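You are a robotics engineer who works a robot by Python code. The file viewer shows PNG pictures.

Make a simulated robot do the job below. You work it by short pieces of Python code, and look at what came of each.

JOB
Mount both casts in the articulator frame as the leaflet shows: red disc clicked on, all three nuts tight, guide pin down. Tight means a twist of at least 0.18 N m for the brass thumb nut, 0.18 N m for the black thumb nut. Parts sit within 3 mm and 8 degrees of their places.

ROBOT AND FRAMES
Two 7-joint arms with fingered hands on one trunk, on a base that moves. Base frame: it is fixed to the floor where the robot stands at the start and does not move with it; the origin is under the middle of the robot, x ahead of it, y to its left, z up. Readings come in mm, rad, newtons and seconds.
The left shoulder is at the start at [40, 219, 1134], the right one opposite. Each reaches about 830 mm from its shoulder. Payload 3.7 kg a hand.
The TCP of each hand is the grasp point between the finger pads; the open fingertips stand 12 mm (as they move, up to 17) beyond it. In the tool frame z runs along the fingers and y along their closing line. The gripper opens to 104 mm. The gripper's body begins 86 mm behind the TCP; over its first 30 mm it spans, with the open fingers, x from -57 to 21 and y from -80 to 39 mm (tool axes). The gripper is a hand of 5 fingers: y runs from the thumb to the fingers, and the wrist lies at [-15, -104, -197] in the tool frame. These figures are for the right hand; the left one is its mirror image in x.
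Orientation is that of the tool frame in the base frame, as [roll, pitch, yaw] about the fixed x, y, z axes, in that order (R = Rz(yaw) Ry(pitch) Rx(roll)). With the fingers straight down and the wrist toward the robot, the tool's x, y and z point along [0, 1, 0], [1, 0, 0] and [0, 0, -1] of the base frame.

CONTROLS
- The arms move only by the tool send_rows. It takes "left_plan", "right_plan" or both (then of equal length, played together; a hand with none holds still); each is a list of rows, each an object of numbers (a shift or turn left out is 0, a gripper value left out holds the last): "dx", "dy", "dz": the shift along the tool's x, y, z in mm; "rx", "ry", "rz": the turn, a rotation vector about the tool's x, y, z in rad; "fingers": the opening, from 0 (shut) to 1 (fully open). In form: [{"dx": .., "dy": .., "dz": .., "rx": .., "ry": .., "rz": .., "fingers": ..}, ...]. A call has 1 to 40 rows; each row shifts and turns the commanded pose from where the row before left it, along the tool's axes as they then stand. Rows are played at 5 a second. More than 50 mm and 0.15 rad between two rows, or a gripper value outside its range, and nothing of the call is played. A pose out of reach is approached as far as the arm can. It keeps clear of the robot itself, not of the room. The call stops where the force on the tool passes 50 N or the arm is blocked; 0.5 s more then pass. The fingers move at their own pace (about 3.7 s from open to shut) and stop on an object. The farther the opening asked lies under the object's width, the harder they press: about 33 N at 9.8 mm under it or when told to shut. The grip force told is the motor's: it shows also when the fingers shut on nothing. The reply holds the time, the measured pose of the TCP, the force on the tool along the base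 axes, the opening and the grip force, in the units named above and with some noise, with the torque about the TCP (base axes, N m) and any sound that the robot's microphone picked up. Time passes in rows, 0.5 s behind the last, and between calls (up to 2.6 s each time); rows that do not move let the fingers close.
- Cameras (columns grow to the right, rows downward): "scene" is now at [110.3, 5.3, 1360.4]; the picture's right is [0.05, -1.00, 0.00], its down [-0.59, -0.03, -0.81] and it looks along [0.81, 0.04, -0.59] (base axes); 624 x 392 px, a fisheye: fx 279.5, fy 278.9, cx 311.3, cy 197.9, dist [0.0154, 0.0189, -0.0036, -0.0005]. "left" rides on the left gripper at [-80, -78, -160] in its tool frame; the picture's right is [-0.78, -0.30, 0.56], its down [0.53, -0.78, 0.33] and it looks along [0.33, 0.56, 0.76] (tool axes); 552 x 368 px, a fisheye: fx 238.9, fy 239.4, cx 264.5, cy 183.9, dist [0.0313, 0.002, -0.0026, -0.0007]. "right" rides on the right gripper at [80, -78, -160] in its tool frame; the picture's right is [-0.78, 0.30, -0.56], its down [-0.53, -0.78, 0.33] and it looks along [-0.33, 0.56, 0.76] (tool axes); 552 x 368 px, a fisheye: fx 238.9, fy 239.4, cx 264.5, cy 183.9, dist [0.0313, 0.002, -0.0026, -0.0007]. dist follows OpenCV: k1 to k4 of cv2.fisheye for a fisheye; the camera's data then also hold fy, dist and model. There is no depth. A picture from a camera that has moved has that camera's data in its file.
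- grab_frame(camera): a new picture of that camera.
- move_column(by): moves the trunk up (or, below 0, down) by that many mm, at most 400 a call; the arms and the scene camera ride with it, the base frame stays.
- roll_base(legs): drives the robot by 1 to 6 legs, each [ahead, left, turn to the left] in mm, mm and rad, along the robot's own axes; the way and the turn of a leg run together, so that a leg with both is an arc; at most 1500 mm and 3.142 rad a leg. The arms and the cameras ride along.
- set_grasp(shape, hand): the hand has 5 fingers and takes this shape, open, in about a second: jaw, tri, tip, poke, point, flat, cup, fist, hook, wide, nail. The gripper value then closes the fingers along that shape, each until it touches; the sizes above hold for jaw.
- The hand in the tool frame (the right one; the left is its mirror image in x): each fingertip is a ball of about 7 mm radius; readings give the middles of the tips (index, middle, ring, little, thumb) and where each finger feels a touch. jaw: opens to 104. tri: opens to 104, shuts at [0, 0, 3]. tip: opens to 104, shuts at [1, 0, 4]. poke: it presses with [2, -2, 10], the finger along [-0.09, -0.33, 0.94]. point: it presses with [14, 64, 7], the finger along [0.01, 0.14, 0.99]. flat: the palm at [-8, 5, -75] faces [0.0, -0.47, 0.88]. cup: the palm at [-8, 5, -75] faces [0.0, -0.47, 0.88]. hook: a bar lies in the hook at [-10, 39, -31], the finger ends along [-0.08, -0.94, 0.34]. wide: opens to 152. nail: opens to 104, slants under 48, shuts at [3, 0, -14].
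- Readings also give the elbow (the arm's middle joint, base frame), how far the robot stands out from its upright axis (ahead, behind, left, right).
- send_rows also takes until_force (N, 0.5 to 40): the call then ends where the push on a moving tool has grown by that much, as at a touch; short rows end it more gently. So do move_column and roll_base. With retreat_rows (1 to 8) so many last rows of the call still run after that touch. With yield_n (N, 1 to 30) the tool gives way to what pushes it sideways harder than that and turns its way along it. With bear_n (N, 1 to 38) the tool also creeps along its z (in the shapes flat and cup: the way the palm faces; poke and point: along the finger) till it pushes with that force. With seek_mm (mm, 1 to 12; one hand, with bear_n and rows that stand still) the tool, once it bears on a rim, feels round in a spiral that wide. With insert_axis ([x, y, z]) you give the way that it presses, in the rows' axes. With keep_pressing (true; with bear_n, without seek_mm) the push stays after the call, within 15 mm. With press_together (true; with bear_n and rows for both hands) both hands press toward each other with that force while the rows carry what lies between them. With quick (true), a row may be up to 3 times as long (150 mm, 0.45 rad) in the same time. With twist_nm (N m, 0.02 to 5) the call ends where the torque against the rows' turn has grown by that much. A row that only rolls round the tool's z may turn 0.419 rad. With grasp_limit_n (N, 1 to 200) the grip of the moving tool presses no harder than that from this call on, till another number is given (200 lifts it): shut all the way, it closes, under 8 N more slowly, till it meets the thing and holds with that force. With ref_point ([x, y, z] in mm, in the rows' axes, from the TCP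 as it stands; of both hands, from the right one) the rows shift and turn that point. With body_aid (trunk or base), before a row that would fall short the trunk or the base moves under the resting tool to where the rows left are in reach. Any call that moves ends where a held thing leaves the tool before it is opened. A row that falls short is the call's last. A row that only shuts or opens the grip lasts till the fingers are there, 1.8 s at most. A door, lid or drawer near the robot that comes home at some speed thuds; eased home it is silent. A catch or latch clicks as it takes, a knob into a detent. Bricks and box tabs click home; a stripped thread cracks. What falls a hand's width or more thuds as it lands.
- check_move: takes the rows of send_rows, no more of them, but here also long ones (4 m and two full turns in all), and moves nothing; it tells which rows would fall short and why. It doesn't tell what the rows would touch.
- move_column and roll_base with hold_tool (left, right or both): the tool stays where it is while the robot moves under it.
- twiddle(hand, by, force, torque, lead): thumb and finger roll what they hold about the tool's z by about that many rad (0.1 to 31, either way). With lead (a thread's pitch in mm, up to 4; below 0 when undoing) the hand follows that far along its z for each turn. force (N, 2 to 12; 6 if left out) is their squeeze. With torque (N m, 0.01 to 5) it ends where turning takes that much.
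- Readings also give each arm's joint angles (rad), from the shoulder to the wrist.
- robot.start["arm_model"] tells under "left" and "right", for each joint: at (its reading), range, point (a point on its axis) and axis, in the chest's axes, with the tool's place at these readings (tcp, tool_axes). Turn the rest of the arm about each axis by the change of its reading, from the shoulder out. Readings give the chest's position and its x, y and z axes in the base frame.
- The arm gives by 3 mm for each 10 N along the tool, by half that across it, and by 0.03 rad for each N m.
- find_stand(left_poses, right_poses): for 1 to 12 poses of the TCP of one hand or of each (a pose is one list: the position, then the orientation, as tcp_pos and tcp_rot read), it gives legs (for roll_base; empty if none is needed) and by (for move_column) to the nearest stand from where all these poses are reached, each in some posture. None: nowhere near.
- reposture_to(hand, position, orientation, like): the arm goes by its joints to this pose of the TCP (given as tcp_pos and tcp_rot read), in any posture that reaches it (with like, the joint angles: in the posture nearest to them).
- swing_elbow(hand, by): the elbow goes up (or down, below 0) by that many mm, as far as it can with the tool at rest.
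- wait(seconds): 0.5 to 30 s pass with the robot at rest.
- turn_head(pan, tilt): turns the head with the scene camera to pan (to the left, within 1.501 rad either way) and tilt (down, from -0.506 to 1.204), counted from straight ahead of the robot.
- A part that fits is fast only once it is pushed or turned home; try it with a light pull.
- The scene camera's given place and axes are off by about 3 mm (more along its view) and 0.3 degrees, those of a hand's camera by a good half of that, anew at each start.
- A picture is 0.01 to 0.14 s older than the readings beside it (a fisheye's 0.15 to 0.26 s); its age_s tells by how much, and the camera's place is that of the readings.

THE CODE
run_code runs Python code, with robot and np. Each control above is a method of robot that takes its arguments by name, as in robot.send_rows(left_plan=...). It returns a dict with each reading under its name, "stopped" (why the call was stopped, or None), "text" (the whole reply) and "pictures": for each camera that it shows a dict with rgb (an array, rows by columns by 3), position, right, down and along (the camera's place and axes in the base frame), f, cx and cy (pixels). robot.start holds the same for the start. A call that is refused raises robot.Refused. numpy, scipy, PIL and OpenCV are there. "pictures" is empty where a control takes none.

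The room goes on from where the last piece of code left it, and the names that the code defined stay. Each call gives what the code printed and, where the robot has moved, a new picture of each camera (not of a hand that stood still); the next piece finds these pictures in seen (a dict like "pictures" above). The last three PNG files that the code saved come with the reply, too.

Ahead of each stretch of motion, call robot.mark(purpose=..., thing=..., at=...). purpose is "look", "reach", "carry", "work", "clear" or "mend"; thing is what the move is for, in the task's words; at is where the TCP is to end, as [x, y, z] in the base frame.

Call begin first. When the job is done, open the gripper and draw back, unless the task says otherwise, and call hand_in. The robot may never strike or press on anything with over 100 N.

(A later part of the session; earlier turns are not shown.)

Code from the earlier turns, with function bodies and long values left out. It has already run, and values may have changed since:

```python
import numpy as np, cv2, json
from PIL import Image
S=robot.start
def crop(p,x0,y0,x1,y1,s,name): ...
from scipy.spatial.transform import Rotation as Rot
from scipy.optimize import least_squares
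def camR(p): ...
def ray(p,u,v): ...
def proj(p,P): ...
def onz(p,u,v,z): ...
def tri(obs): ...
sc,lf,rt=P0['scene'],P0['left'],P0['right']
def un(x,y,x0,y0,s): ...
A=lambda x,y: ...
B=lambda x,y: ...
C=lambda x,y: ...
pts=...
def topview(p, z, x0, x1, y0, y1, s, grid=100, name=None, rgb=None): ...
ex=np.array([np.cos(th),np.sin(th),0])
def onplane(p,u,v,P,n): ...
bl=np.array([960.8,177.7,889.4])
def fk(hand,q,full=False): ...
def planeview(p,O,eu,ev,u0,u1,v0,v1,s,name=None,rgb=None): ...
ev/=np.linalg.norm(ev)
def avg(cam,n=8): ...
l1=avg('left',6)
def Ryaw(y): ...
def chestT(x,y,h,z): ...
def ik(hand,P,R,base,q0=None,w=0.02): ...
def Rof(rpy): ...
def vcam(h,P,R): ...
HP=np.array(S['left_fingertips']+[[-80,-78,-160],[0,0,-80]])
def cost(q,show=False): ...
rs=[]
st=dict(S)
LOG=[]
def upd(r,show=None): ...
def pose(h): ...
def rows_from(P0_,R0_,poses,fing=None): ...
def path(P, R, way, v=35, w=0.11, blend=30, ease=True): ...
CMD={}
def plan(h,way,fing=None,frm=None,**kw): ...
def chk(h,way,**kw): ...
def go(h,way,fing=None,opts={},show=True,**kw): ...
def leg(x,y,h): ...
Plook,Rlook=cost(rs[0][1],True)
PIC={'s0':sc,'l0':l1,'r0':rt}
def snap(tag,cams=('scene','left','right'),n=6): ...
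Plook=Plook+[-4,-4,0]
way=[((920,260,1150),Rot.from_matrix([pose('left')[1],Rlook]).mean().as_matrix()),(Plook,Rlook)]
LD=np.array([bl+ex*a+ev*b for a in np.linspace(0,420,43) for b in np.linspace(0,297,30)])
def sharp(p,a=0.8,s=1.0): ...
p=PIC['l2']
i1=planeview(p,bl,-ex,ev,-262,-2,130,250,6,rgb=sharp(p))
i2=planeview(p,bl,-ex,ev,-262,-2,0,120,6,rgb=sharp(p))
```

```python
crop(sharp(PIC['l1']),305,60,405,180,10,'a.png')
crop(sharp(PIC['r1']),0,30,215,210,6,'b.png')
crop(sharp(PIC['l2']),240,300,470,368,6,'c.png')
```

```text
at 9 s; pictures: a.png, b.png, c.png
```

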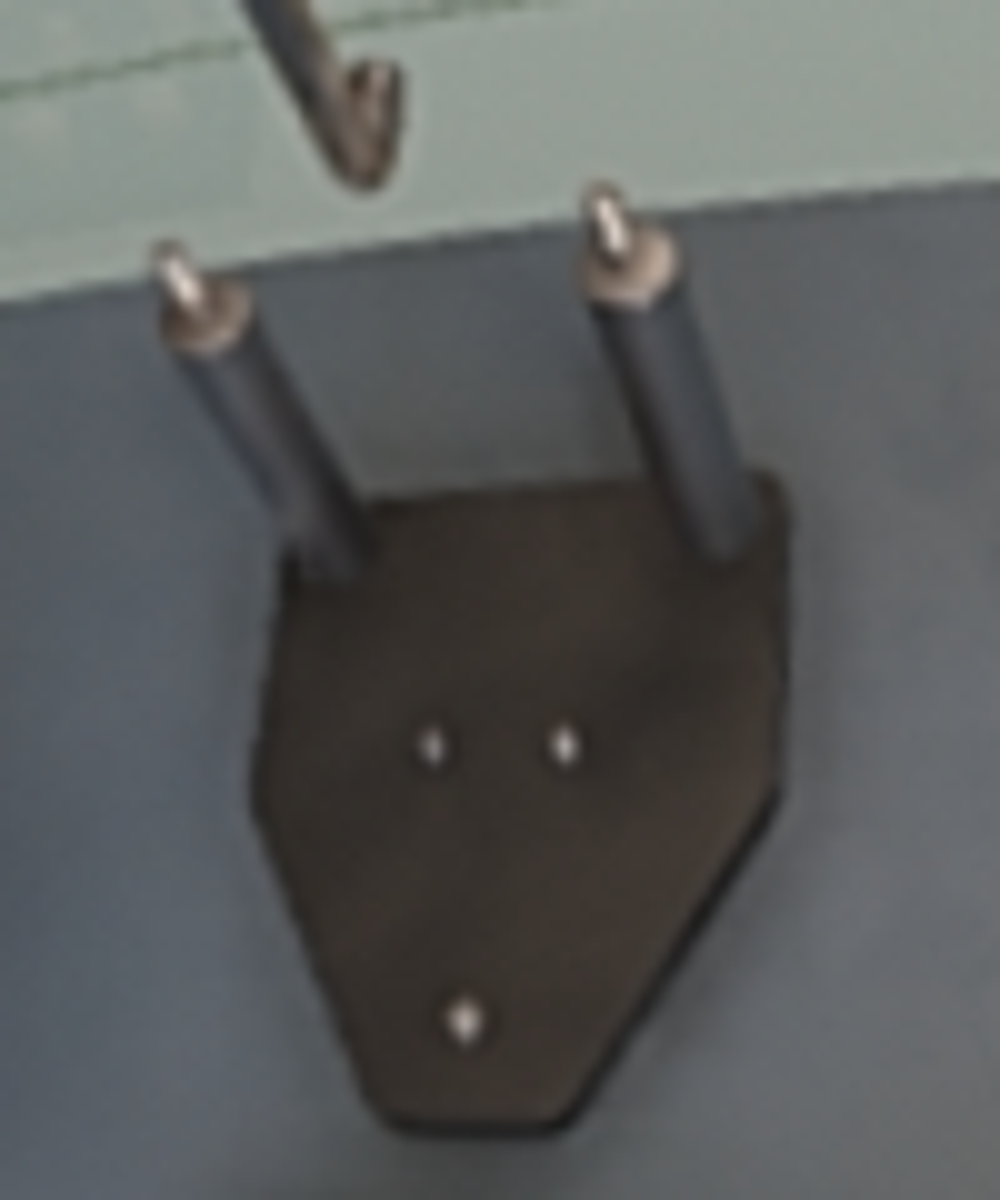

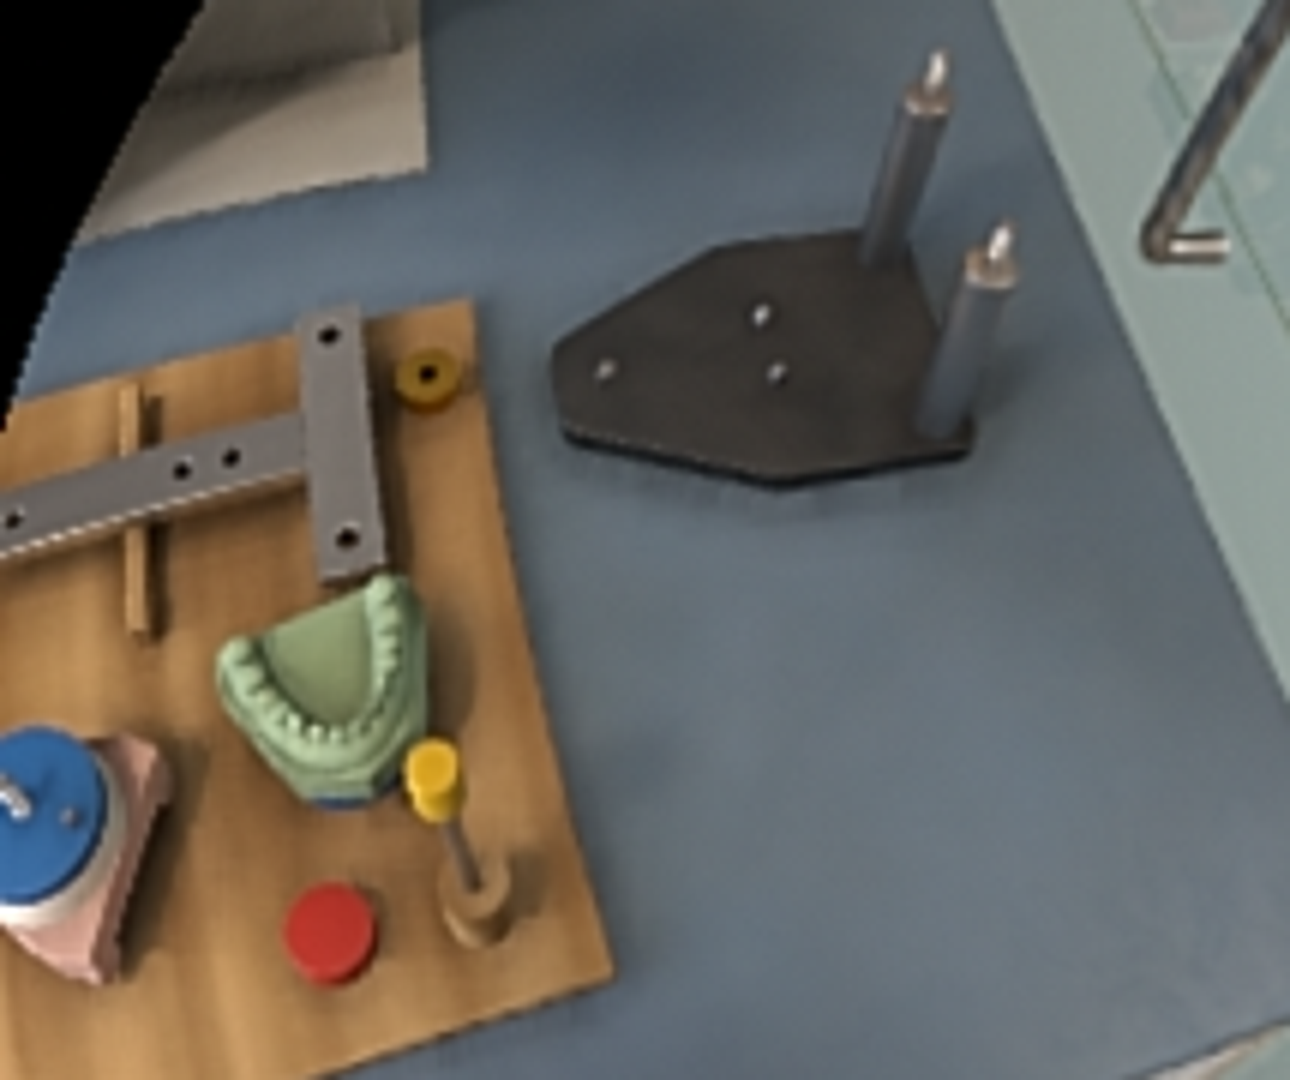

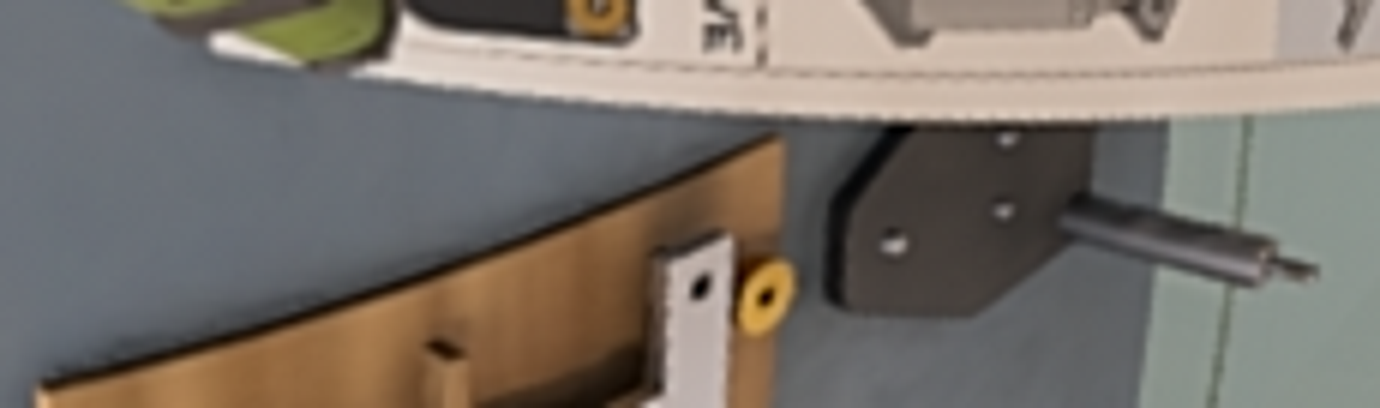

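```python
OBS=[]  # (point,pic,u,v)
for k,o in pts.items():
    if k in('post1','post2'): continue
    for p,u,v in o: OBS.append((k,'s0' if p is sc else 'l0' if p is lf else 'r0',u,v))
def addobs(pic,x0,y0,s,dct):
    for k,(x,y) in dct.items(): OBS.append((k,pic)+un(x,y,x0,y0,s))
addobs('l1',300,175,8,{'tray fr':(200,68),'tray nr':(1306,148),'brass2':(332,139),'hole a':(216,261),'hole b':(573,301),'hole d':(358,447),'hole c':(344,526),'hole f':(280,803),'black':(170,968),'brass1':(339,1006),'red':(1121,511),'pin top':(1228,157),'stud top':(813,892),'ucpin':(878,811)})
addobs('s1',150,160,7,{'tray fr':(598,476),'tray nr':(1138,878),'tray fl':(62,820),'brass2':(618,530),'hole a':(505,538),'hole b':(653,667),'hole d':(486,660),'hole c':(441,687),'hole f':(281,792),'black':(153,848),'brass1':(218,920),'red':(849,962),'pin top':(955,668),'stud top':(480,926),'ucpin':(553,936),'ball':(774,461),'peg1':(924,395),'peg2':(873,361),'leaf bl':(92,628),'leaf base':(460,404),'post1':(1080,132),'post2':(910,54),'sh1':(1078,177),'sh2':(912,96),'handle':(1128,170)})
addobs('l1',305,60,10,{'ball':(464,1020),'peg1':(565,745),'peg2':(433,746),'post1':(600,196),'post2':(168,256),'sh1':(630,266),'sh2':(205,314),'handle':(365,165)})
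addobs('r1',0,30,6,{'tray fr':(472,298),'tray nr':(614,975),'brass2':(428,373),'hole a':(329,334),'hole b':(347,538),'hole d':(232,457),'hole c':(181,470),'hole f':(12,519),'red':(329,928),'pin top':(434,767),'ucpin':(68,816),'ball':(605,370),'peg1':(776,373),'peg2':(761,314),'leaf base':(427,168),'post1':(1004,228),'post2':(940,57),'sh1':(991,268),'sh2':(927,98),'handle':(1155,245)})
addobs('l2',240,300,6,{'tray fr':(783,142),'tray fl':(38,392),'hole a':(701,286),'brass2':(767,296),'ball':(894,243),'peg1':(1004,211),'peg2':(1007,137),'post1':(1312,271),'sh1':(1262,261),'leaf bl':(210,45)})
def cmod(p,dx,bx=None):
    q=dict(p); M=camR(p); pos=p['position']+M@dx[:3]; M=M@cv2.Rodrigues(np.array(dx[3:6],float))[0]
    if bx is not None:
        c0=np.array(list(p['st']['robot x, y, heading'][:2])+[0]); Rz=cv2.Rodrigues(np.array([0,0,bx[2]]))[0]
        pos=c0+Rz@(pos-c0)+[bx[0],bx[1],0]; M=Rz@M
    q.update(position=pos,right=M[:,0],down=M[:,1],along=M[:,2]); return q
STAND={'s0':0,'l0':0,'r0':0,'s1':1,'l1':1,'r1':1,'l2':1}
SIG={'scene':np.array([3,3,5,.005,.005,.005]),'left':np.array([1.7,1.7,2.5,.003,.003,.003]),'right':np.array([1.7,1.7,2.5,.003,.003,.003])}
def BA(ref,sb=(8,8,0.01),sp=(0.3,0.0008),verbose=True):
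    global PT,CX,BX,FIT
    names=sorted({o[0] for o in OBS if sum(1 for a in OBS if a[0]==o[0])>1}); pics=sorted({o[1] for o in OBS}); sts=sorted({STAND[p] for p in pics}-{ref})
    X0=np.array([tri([(PIC[o[1]],o[2],o[3]) for o in OBS if o[0]==n])[0] for n in names])
    G={p:(np.array([names.index(o[0]) for o in OBS if o[1]==p and o[0] in names]),np.array([o[2:4] for o in OBS if o[1]==p and o[0] in names])) for p in pics}
    nP=len(names)*3; spv=np.r_[[sp[0]]*3,[sp[1]]*3]
    def unpack(x):
        X=X0+x[:nP].reshape(-1,3); y=x[nP:]
        cx={c_:y[6*i:6*i+6]*SIG[c_] for i,c_ in enumerate(SIG)}; y=y[18:]
        bx={s:y[3*i:3*i+3]*sb for i,s in enumerate(sts)}; y=y[3*len(sts):]
        return X,cx,bx,{p:cmod(PIC[p],cx[PIC[p]['cam']]+y[6*i:6*i+6]*spv,bx.get(STAND[p])) for i,p in enumerate(pics)}
    def f(x):
        X,cx,bx,F=unpack(x); r=np.concatenate([((proj(F[p],X[G[p][0]])-G[p][1])/0.25).ravel() for p in pics])
        r=r/np.sqrt(np.sqrt(1+(r/2)**2))
        return np.r_[r,x[nP:]]
    s=least_squares(f,np.zeros(nP+18+3*len(sts)+6*len(pics)))
    X,CX,BX,FIT=unpack(s.x); PT=dict(zip(names,X)); sd=np.sqrt(np.diag(np.linalg.inv(s.jac.T@s.jac)))
    if verbose:
        for i,n in enumerate(names): print(n,X[i],sd[3*i:3*i+3])
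    for i,c_ in enumerate(CX): print(c_,CX[c_][:3],np.degrees(CX[c_][3:]),'+-',(sd[nP+6*i:nP+6*i+6]*SIG[c_])[:3])
    for s_ in BX: print('stand',s_,BX[s_][:2],np.degrees(BX[s_][2]))
    print({p:round(float(np.sqrt(np.mean((proj(FIT[p],X[G[p][0]])-G[p][1])**2))),2) for p in pics})
BA(0)
```

```text
ball [825.56 -76.94 901.17] [1.97 1.57 1.64]
black [817.56 209.74 903.39] [2.11 1.07 1.91]
brass1 [773.19 205.   904.07] [1.99 1.01 1.86]
brass2 [832.72  -5.58 905.25] [1.96 1.42 1.61]
handle [ 910.17 -364.8   866.3 ] [2.8  2.95 2.82]
hole a [853.8   33.05 913.23] [1.98 1.36 1.57]
hole b [759.08  28.45 912.36] [1.91 1.28 1.77]
hole c [802.7   92.45 913.1 ] [2.   1.21 1.78]
hole d [804.04  72.83 912.72] [2.01 1.24 1.77]
hole f [799.6  161.78 913.18] [2.02 1.1  1.81]
leaf base [967.45  -6.68 887.5 ] [2.86 1.62 2.12]
leaf bl [957.92 182.26 885.79] [2.16 1.27 1.64]
peg1 [ 813.35 -146.53  902.3 ] [1.99 1.72 1.68]
peg2 [ 845.37 -145.3   901.94] [2.04 1.75 1.66]
pin top [ 618.33    2.48 1003.64] [1.62 1.18 1.6 ]
post1 [ 786.3  -211.5  1011.37] [2.   1.84 1.57]
post2 [ 879.78 -204.3  1012.59] [2.38 2.06 1.89]
red [621.52  53.8  901.41] [1.64 1.1  1.8 ]
sh1 [ 786.18 -211.57  989.55] [2.   1.85 1.6 ]
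sh2 [ 879.78 -204.48  991.54] [2.39 2.08 1.98]
stud top [670.78 146.34 958.86] [1.74 0.98 1.73]
tray fl [868.69 232.17 888.83] [2.01 1.05 1.62]
tray fr [880.25 -24.72 891.15] [2.07 1.53 1.64]
tray nl [573.   214.37 888.15] [1.63 0.92 2.17]
tray nr [585.57 -39.39 890.4 ] [1.59 1.29 1.85]
ucpin [662.2  128.67 945.48] [1.74 1.02 1.86]
scene [-0.79 -0.68 -2.05] [-0.17 -0.32 -0.11] +- [1.41 1.42 1.79]
left [2.35 1.93 2.52] [-0.05 -0.15 -0.07] +- [0.9  1.01 1.58]
right [-1.25  1.03 -1.39] [-0.17 -0.05 -0.19] +- [1.3  1.09 1.6 ]
stand 1 [-3.71  1.61] -0.0844321782593383
{'l0': 0.21, 'l1': 0.19, 'l2': 0.18, 'r0': 0.3, 'r1': 0.18, 's0': 0.3, 's1': 0.18}
at 9 s; pictures: none, as the robot has not moved
```

```python
Image.fromarray(np.hstack([topview(FIT['l1'],920,640,760,-25,95,6,10,rgb=sharp(PIC['l1'])),topview(FIT['r1'],920,640,760,-25,95,6,10,rgb=sharp(PIC['r1']))])).save('a.png')
Image.fromarray(np.hstack([topview(FIT['l1'],942,610,730,80,200,6,10,rgb=sharp(PIC['l1'])),topview(FIT['s1'],942,610,730,80,200,6,10,rgb=sharp(PIC['s1']))])).save('b.png')
print(robot.find_stand(left_poses=[[700,35,925,-3.14,0,1.57+0.2],[830,-146,930,-3.14,0,1.57-1.5],[670,146,940,-3.14,0,1.57-0.6],[880,-204,1020,-3.14,0,1.57-0.6]])['text'])
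```

```text
legs: [[150.0, -225.0, 0.0], [0.0, 0.0, -0.262]]
by: 0.0
at 9 s; pictures: scene, a.png, b.png
```

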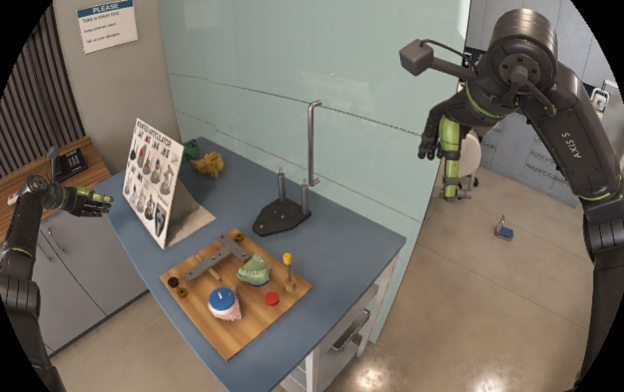

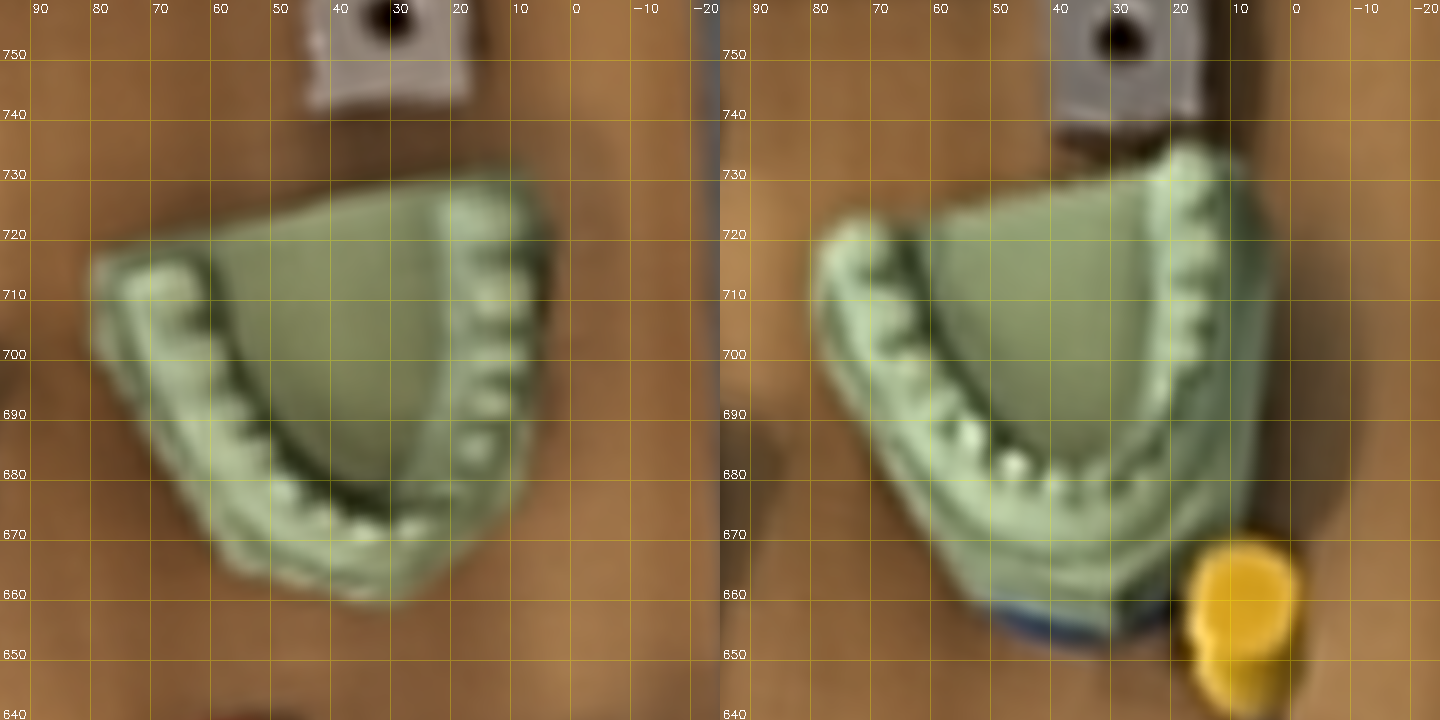

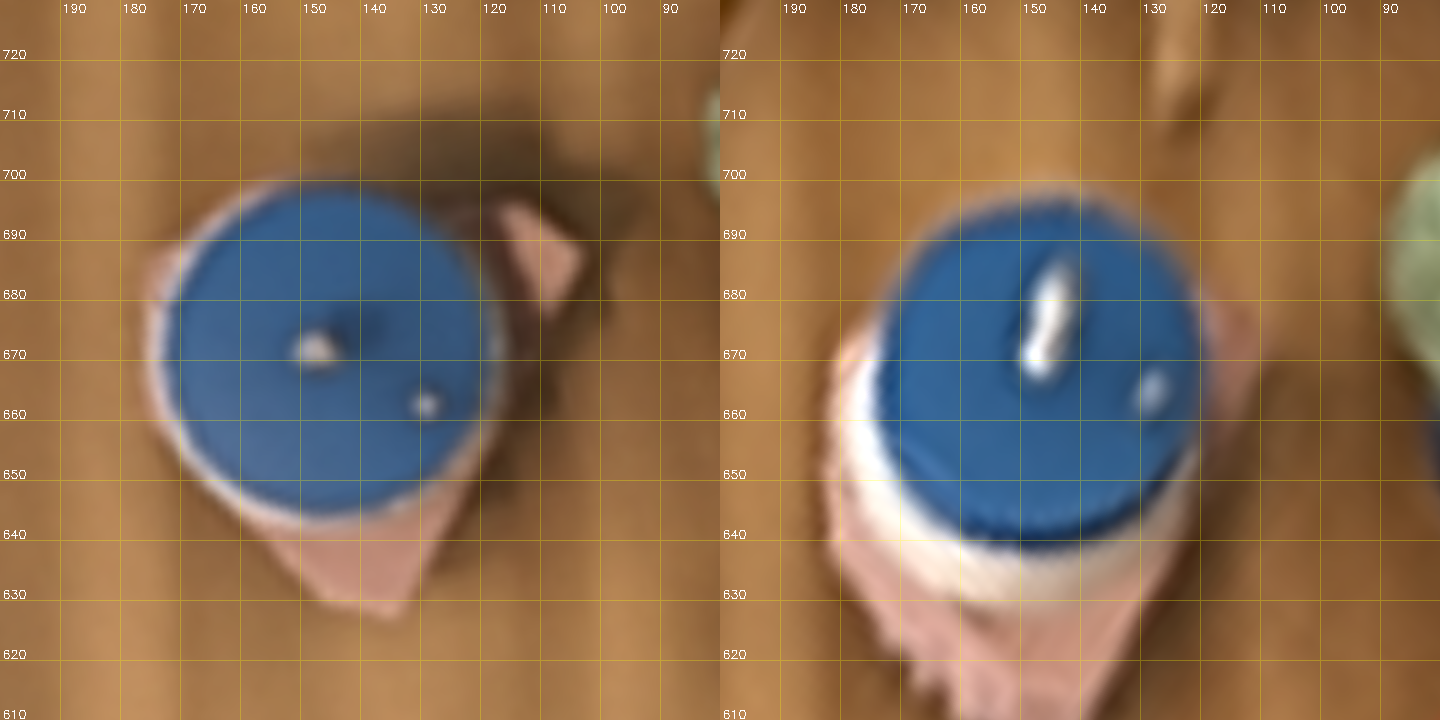

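```python
def vline(obs):
    A_=[];b_=[]
    for p,u,v in obs:
        dd=ray(p,u,v)[:2];dd/=np.linalg.norm(dd);n=np.array([-dd[1],dd[0]]);A_.append(n);b_.append(n@p['position'][:2])
    x=np.linalg.lstsq(np.array(A_),np.array(b_),rcond=None)[0];return x,np.array(A_)@x-b_
print(vline([(FIT['l1'],484,25),(FIT['l1'],481,72),(FIT['s1'],467,5),(FIT['s1'],420,240),(FIT['r1'],500,46),(FIT['r1'],345,136),(FIT['s0'],520,232),(FIT['s0'],545,185)]))
print('handle top',tri([(FIT['s1'],311,104),(FIT['r0'],384,101)]))
bx,by,bh=st['robot x, y, heading']
Rz=lambda a:Rot.from_euler('z',a).as_matrix()
Ppark=np.array([bx,by,0])+Rz(bh)@[420,360,1130]; print(Ppark)
way=[((900,300,1100),Rot.from_matrix([pose('left')[1],Ryaw(bh)]).mean().as_matrix()),(Ppark,Ryaw(bh))]
chk('left',way,blend=100); print(leg(205,110,0))
```

```text
(array([ 499.08, -434.21]), array([-2.09,  2.59, -6.45,  8.7 , -0.73, -2.29, -0.5 ,  0.88]))
handle top (array([ 917.99, -375.48, 1157.89]), [[-0.0, 0.1], [0.1, -0.0]])
[ 792.56  231.32 1130.  ]
16 rows: every row is in reach
left fingertips at the last pose, as now bent (base frame): [[823.0, 185.0, 1129.0], [837.0, 195.0, 1128.0], [850.0, 206.0, 1132.0], [860.0, 218.0, 1151.0], [751.0, 277.0, 1129.0]]
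[48.54046735596927, -206.7700761561838, 0.855]
at 9 s; pictures: scene
```

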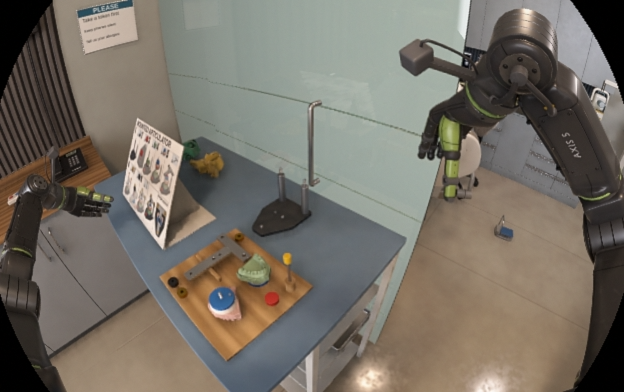

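```python
robot.mark(purpose='clear',thing='leaflet',at=[float(x) for x in Ppark])
r=go('left',way,blend=100)
snap('3',('left',),8); STAND['l3']=1
robot.mark(purpose='reach',thing='red disc',at=[622,54,901])
r=upd(robot.roll_base(legs=[leg(205,110,0)]),'all'); CMD.clear()
snap('4'); STAND.update(s4=2,l4=2,r4=2)
crop(sharp(PIC['l3']),290,20,520,330,4.5,'a.png')
```

```text
time: 13.1
left_tcp_pos: [789.8, 232.2, 1132.7]
left_tcp_rot: [-3.14, 0.002, 0.716]
left_wrist_force: [-0.6, -0.8, 0.8]
left_torque: [0.02, -0.04, 0.0]
left_opening: 103.8
left_grasp_force: 0.1
left_shape: jaw
left_fingertips: [[-6.0, 58.0, 3.5], [10.8, 58.4, 3.8], [27.8, 60.0, 0.3], [44.3, 57.0, -19.0], [1.0, -58.7, 1.8]]
left_joint angles: [0.92, 1.265, -0.281, 2.101, 1.318, -1.721, 0.597]
left_elbow: [727.3, 553.0, 1145.8]
left joints allow a turn about the tool's z of: [2.967, -2.618]
robot x, y, heading: [245.3, 312.0, -0.855]
chest position: [247.7, 310.7, 1193.0]
16 rows; err [-2.76  0.88  2.7 ] [-0.01  0.15  0.01] stopped: None
time: 15.8
left_tcp_pos: [622.7, 461.1, 1130.3]
left_tcp_rot: [-3.141, 0.002, 1.555]
left_wrist_force: [0.2, -0.8, -0.4]
left_torque: [0.0, 0.01, 0.01]
left_opening: 103.8
left_grasp_force: 0.1
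left_shape: jaw
left_fingertips: [[-6.0, 58.0, 3.5], [10.8, 58.4, 3.8], [27.8, 60.0, 0.3], [44.3, 57.0, -19.0], [1.0, -58.7, 1.8]]
left_joint angles: [0.92, 1.265, -0.283, 2.101, 1.316, -1.721, 0.597]
left_elbow: [342.5, 626.6, 1148.5]
right_tcp_pos: [653.3, -57.0, 1227.5]
right_tcp_rot: [-3.139, 0.001, 1.555]
right_wrist_force: [0.0, 0.9, 0.1]
right_torque: [-0.04, 0.02, 0.02]
right_opening: 103.9
right_grasp_force: 0.0
right_shape: jaw
right_fingertips: [[5.9, 57.5, 3.0], [-11.3, 58.6, 4.4], [-28.1, 58.5, 0.3], [-42.5, 56.9, -18.9], [0.1, -59.1, 2.7]]
right_joint angles: [1.737, 0.661, -0.942, 1.901, -1.847, 1.976, -2.08]
right_elbow: [489.4, -299.8, 1250.5]
trunk travel left (down, up): [-431.0, 41.0]
robot x, y, heading: [204.3, 106.8, -0.013]
stands out: [530.0, 322.0, 597.0, 475.0]
chest position: [205.2, 108.7, 1193.9]
chest axes: [[0.9999, -0.016, -0.0018], [0.016, 0.9999, -0.0017], [0.0018, 0.0017, 1.0]]
head pan, tilt: [0.054, 0.63]
at 16 s; pictures: scene, right, left, a.png
```

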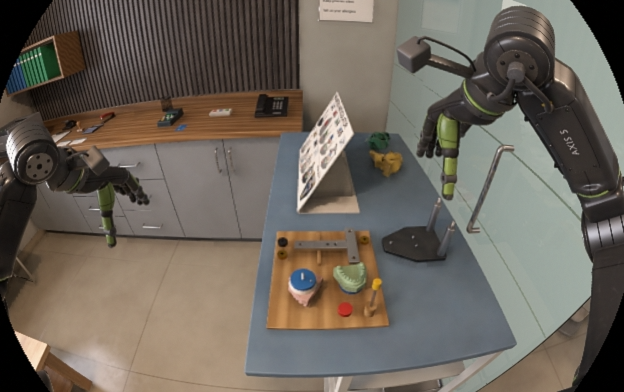

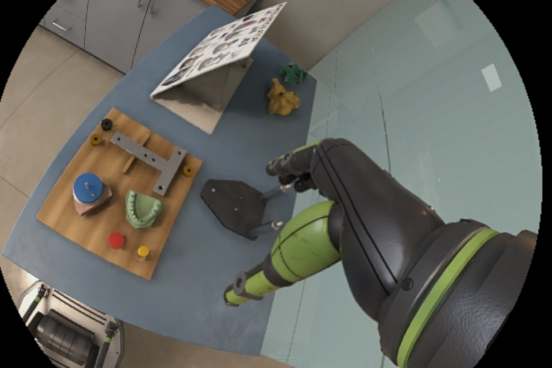

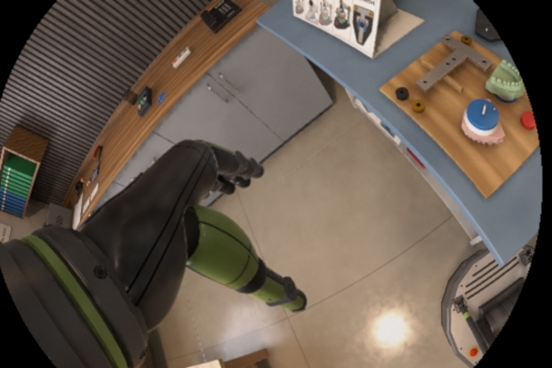

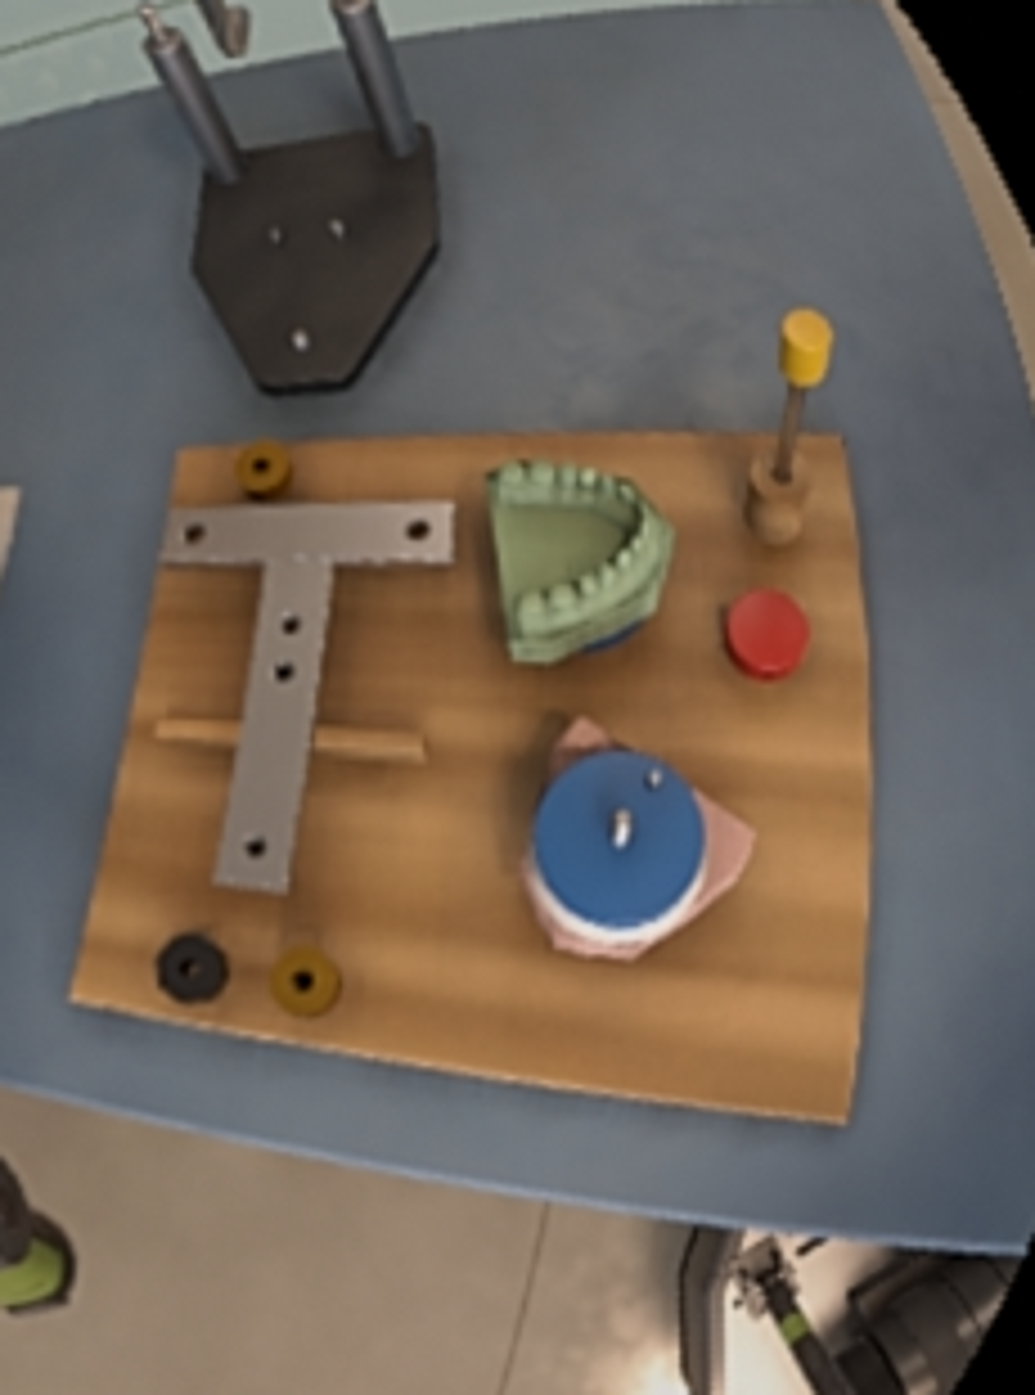

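```python
addobs('l3',290,20,4.5,{'tray fr':(179,450),'tray nr':(844,434),'tray fl':(70,999),'tray nl':(849,1121),'brass2':(262,465),'hole a':(194,533),'hole b':(417,529),'hole d':(291,623),'hole c':(284,671),'hole f':(256,847),'black':(190,967),'brass1':(304,980),'red':(769,629),'pin top':(808,329),'ucpin':(655,776),'ball':(300,339),'peg1':(337,229),'peg2':(276,234),'leaf base':(20,487),'post2':(148,13),'sh2':(165,41),'handle':(234,45)})
crop(sharp(PIC['r4']),30,90,310,290,5.5,'a.png')
crop(sharp(PIC['s4']),260,185,490,335,6.5,'b.png')
crop(sharp(PIC['l4']),360,0,552,210,6,'c.png')
```

```text
at 16 s; pictures: a.png, b.png, c.png
```

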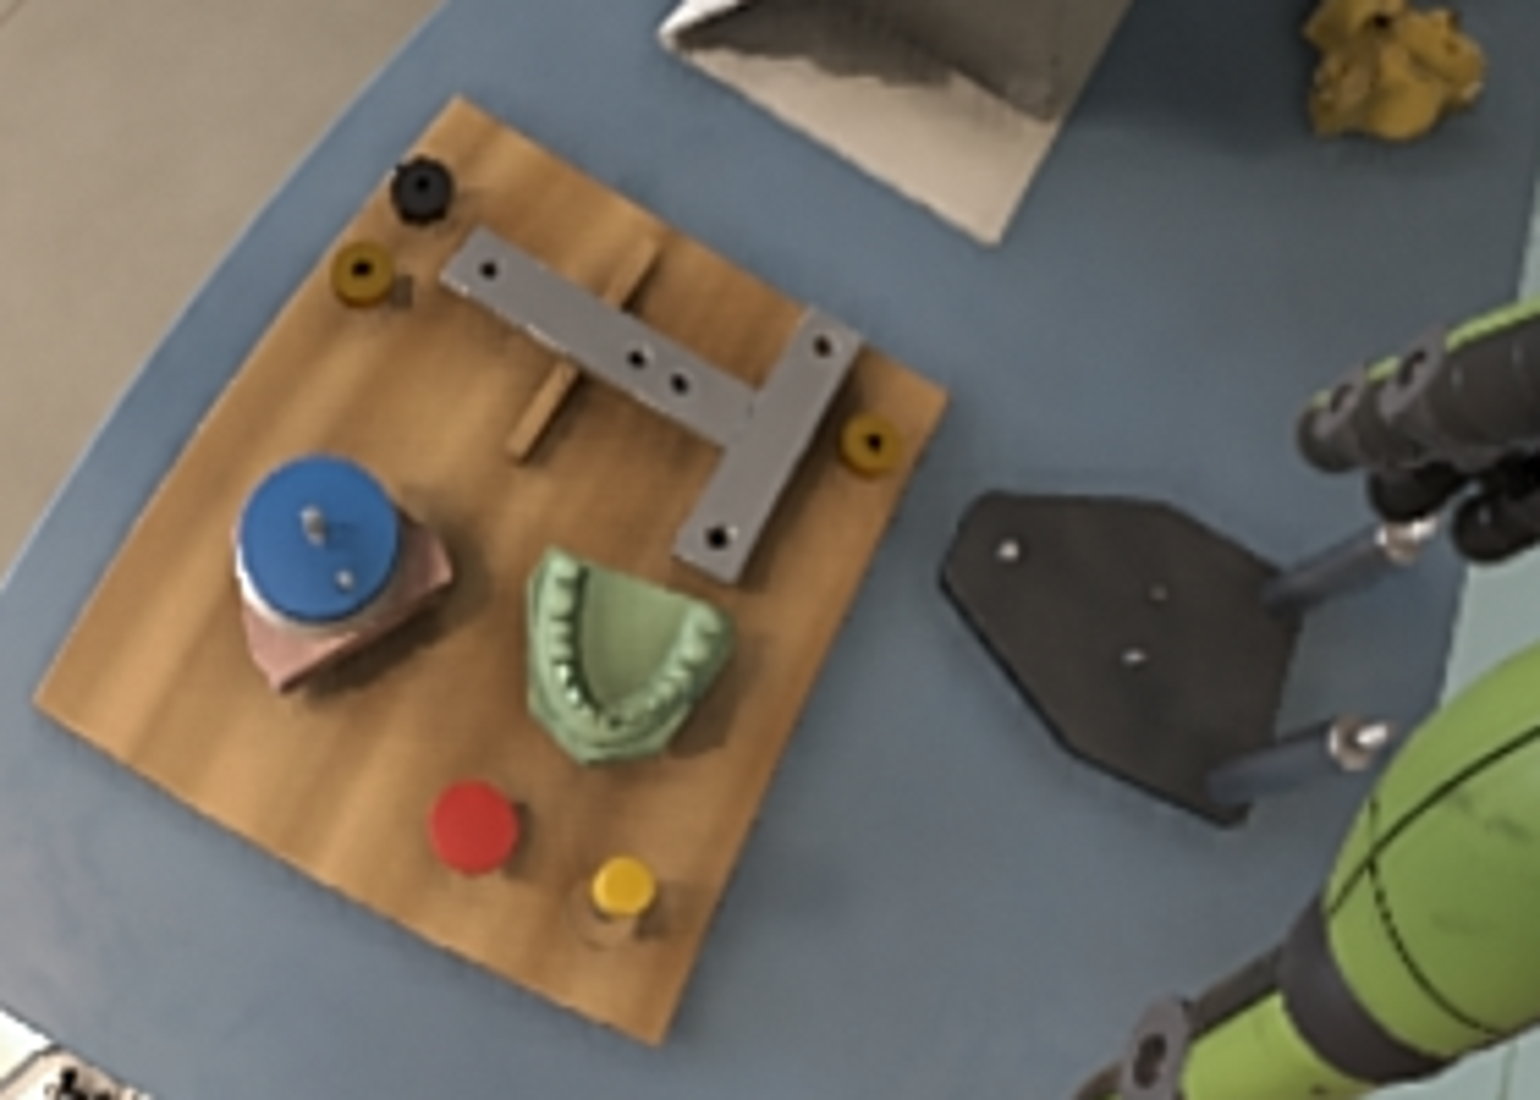

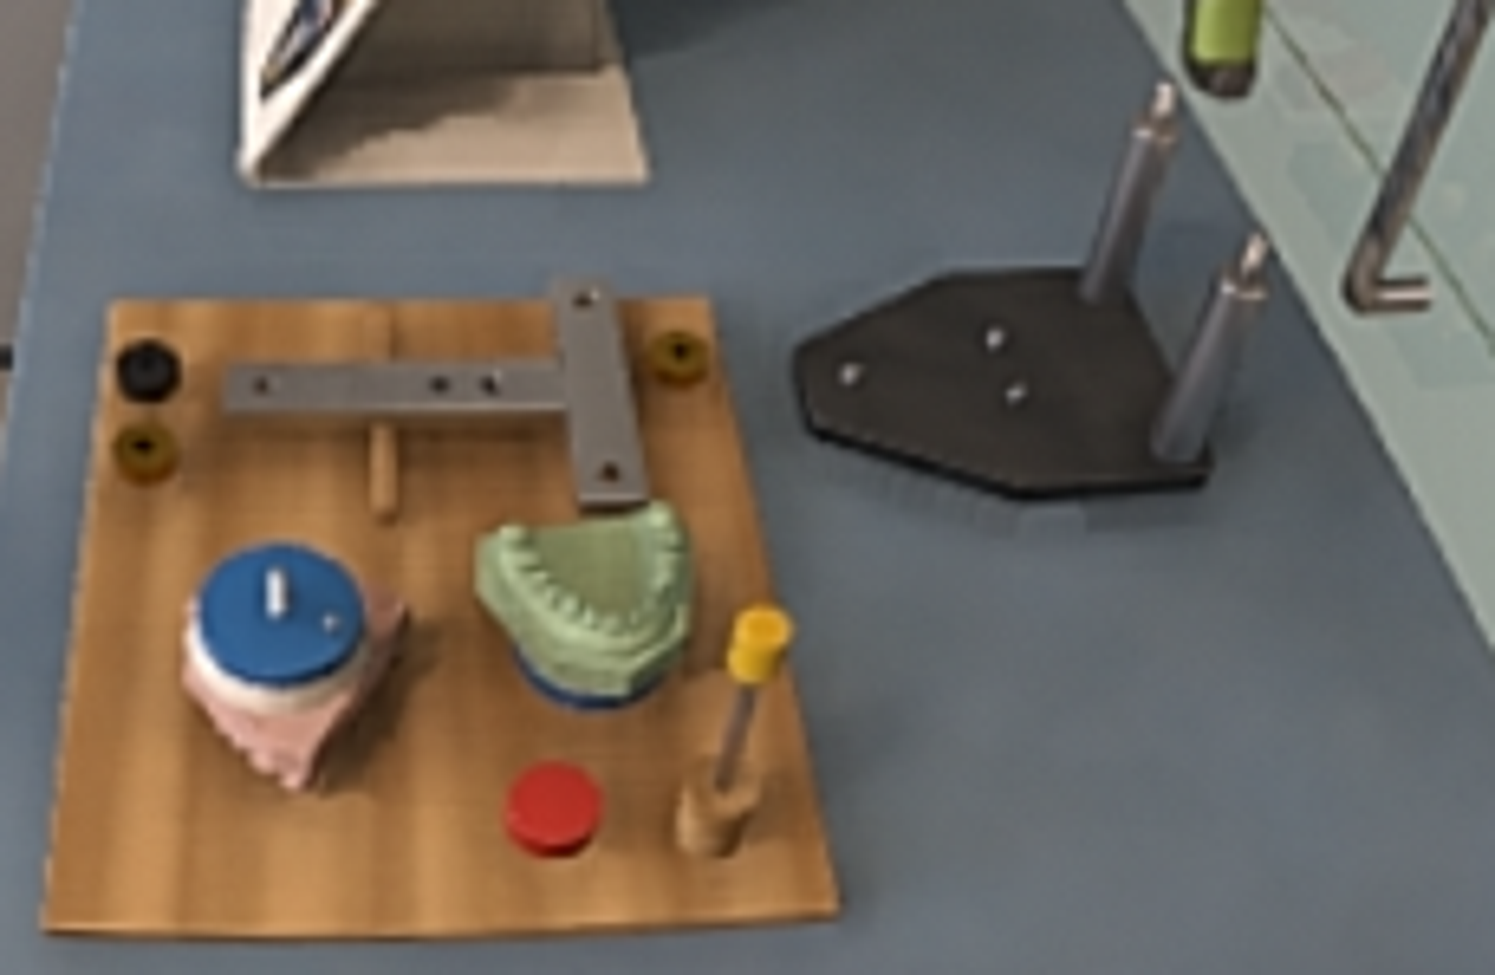

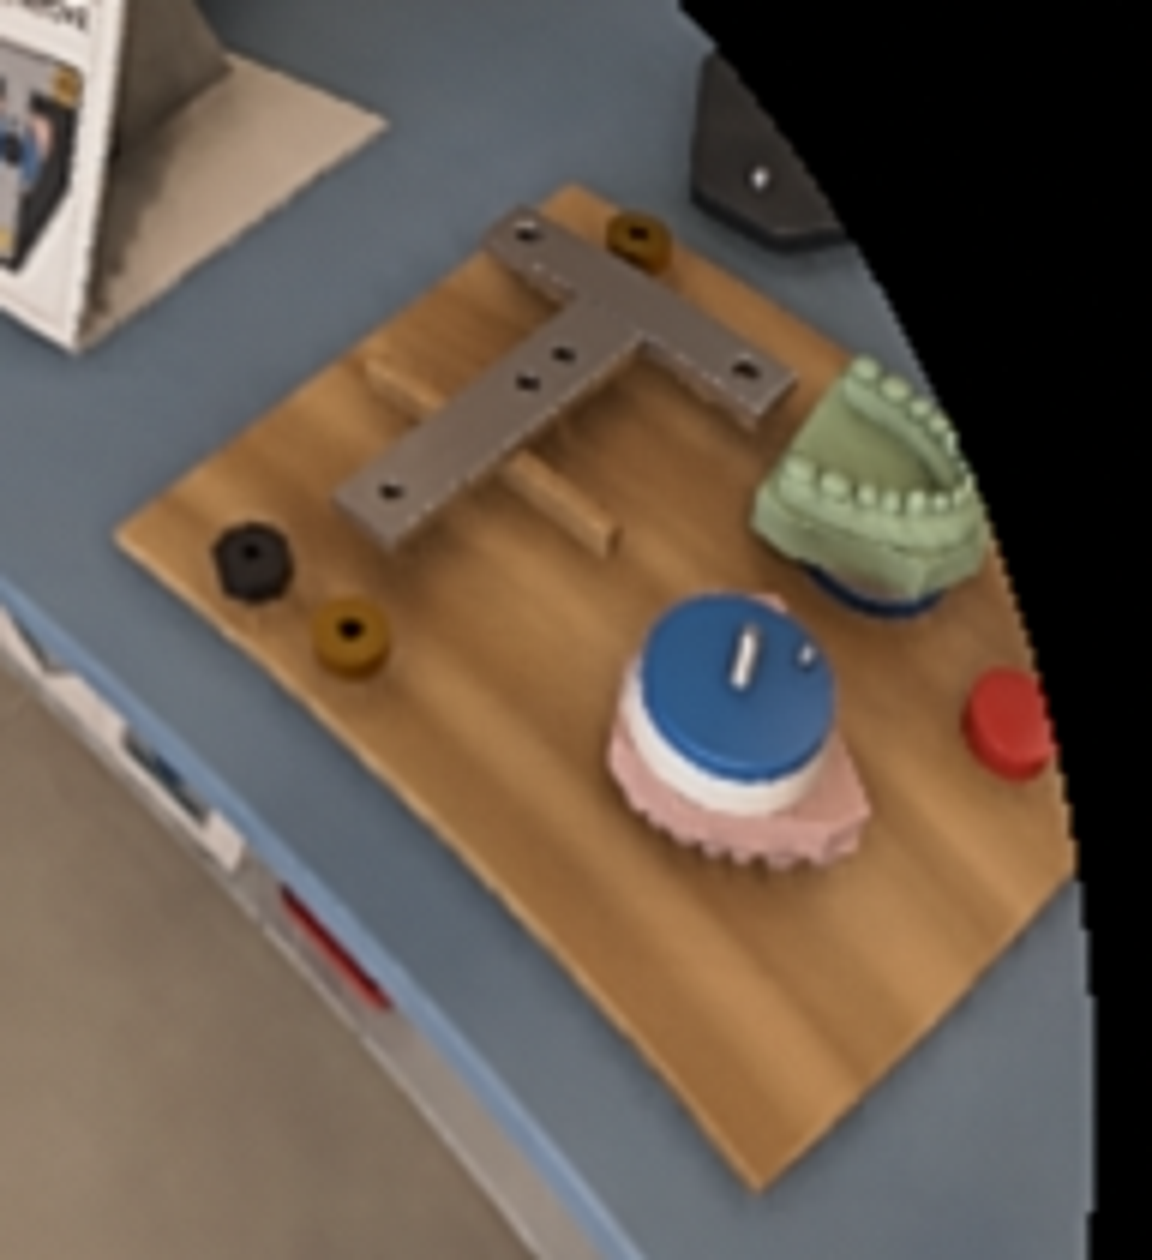

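```python
addobs('r4',30,90,5.5,{'tray fr':(950,392),'tray nr':(660,1048),'tray fl':(458,93),'tray nl':(33,703),'brass2':(874,441),'hole a':(822,346),'hole b':(717,537),'hole d':(680,383),'hole c':(638,358),'hole f':(489,269),'black':(421,184),'brass1':(362,268),'red':(473,827),'pin top':(624,885),'ucpin':(345,581),'stud top':(312,518),'ball':(1008,550),'peg1':(1134,657),'peg2':(1159,594),'leaf base':(995,247),'leaf bl':(660,40),'post1':(1383,733),'sh1':(1354,742),'sh2':(1401,540)})
addobs('s4',260,185,6.5,{'tray fr':(710,298),'tray nr':(840,910),'tray fl':(110,301),'tray nl':(42,930),'brass2':(680,350),'hole a':(584,298),'hole b':(609,470),'hole d':(488,383),'hole c':(439,384),'hole f':(261,384),'black':(147,364),'brass1':(144,444),'red':(555,802),'pin top':(765,626),'ucpin':(333,622),'stud top':(276,573),'ball':(850,374),'peg1':(1016,392),'peg2':(995,338),'leaf base':(650,180),'leaf bl':(243,182),'post1':(1260,240),'post2':(1167,89),'sh1':(1245,284),'sh2':(1155,131),'handle':(1358,293)})
addobs('l4',360,0,6,{'tray fr':(573,182),'tray fl':(114,538),'tray nl':(760,1194),'brass2':(638,233),'hole a':(527,233),'hole b':(746,369),'hole d':(564,354),'hole c':(528,382),'hole f':(391,491),'black':(251,552),'brass1':(350,628),'ucpin':(809,654),'stud top':(751,629),'ball':(760,177),'leaf base':(388,123),'leaf bl':(76,352)})
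BA(2)
```

```text
ball [830.78 -79.49 899.  ] [1.56 1.5  1.53]
black [821.45 208.85 902.62] [1.5  1.01 1.6 ]
brass1 [777.43 204.41 902.49] [1.44 0.99 1.57]
brass2 [837.91  -7.46 903.18] [1.53 1.36 1.5 ]
handle [ 915.37 -367.99  865.86] [2.13 2.47 2.09]
hole a [859.13  31.54 911.08] [1.53 1.31 1.47]
hole b [763.51  26.83 910.79] [1.46 1.26 1.54]
hole c [807.91  91.13 910.85] [1.48 1.18 1.53]
hole d [808.77  71.44 911.08] [1.49 1.21 1.54]
hole f [804.34 160.96 911.02] [1.47 1.06 1.55]
leaf base [972.96  -8.78 884.78] [1.83 1.5  1.66]
leaf bl [963.23 181.46 883.  ] [1.62 1.16 1.49]
peg1 [ 818.76 -149.56  899.94] [1.61 1.63 1.57]
peg2 [ 850.94 -148.35  899.89] [1.64 1.65 1.55]
pin top [ 622.28    0.72 1002.36] [1.36 1.23 1.46]
post1 [ 791.27 -214.83 1009.13] [1.65 1.74 1.51]
post2 [ 886.6  -208.22 1008.74] [1.88 1.88 1.7 ]
red [625.42  52.05 899.22] [1.35 1.16 1.58]
sh1 [ 791.36 -215.28  987.62] [1.65 1.74 1.52]
sh2 [ 886.33 -208.52  987.99] [1.81 1.85 1.63]
stud top [674.81 145.1  957.37] [1.34 1.02 1.51]
tray fl [873.81 231.71 886.71] [1.5  0.99 1.48]
tray fr [886.29 -26.76 888.7 ] [1.62 1.45 1.54]
tray nl [575.59 215.25 886.23] [1.27 0.93 1.64]
tray nr [589.13 -41.86 888.35] [1.39 1.34 1.63]
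ucpin [666.15 126.91 943.69] [1.34 1.05 1.53]
scene [-0.06 -1.2  -4.56] [-0.19 -0.22 -0.26] +- [1.22 1.18 1.66]
left [1.21 0.62 2.83] [ 0.01 -0.11 -0.17] +- [0.76 0.87 1.55]
right [ 0.51  1.58 -0.28] [-0.13 -0.1  -0.18] +- [1.2  0.98 1.55]
stand 0 [ 1.   -0.11] -0.024586160238759484
stand 1 [0.42 1.38] -0.08203577888985547
{'l0': 0.27, 'l1': 0.2, 'l2': 0.24, 'l3': 0.23, 'l4': 0.27, 'r0': 0.37, 'r1': 0.18, 'r4': 0.25, 's0': 0.31, 's1': 0.27, 's4': 0.22}
at 16 s; pictures: none, as the robot has not moved
```

```python
robot.mark(purpose='reach',thing='red disc',at=[625,52,899])
r=upd(robot.set_grasp(shape='tip',hand='right'),'right')
snap('5',('scene','right'))
crop(sharp(PIC['s5']),380,20,540,220,6,'a.png')
```

```text
time: 16.7
right_tcp_pos: [654.7, -58.0, 1227.6]
right_tcp_rot: [-3.139, 0.001, 1.553]
right_wrist_force: [-0.1, 0.1, -0.2]
right_torque: [-0.01, 0.02, -0.01]
right_opening: 97.6
right_grasp_force: 0.0
right_shape: tip
right_fingertips: [[0.1, 58.2, 2.0], [-8.8, -2.6, -42.0], [-24.0, -8.6, -51.1], [-35.9, -8.5, -56.2], [0.1, -59.1, 2.7]]
right_joint angles: [1.737, 0.661, -0.942, 1.901, -1.848, 1.976, -2.08]
right_elbow: [490.5, -301.4, 1247.2]
robot x, y, heading: [204.3, 106.8, -0.013]
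chest position: [204.5, 107.4, 1192.7]
at 17 s; pictures: scene, right, a.png
```

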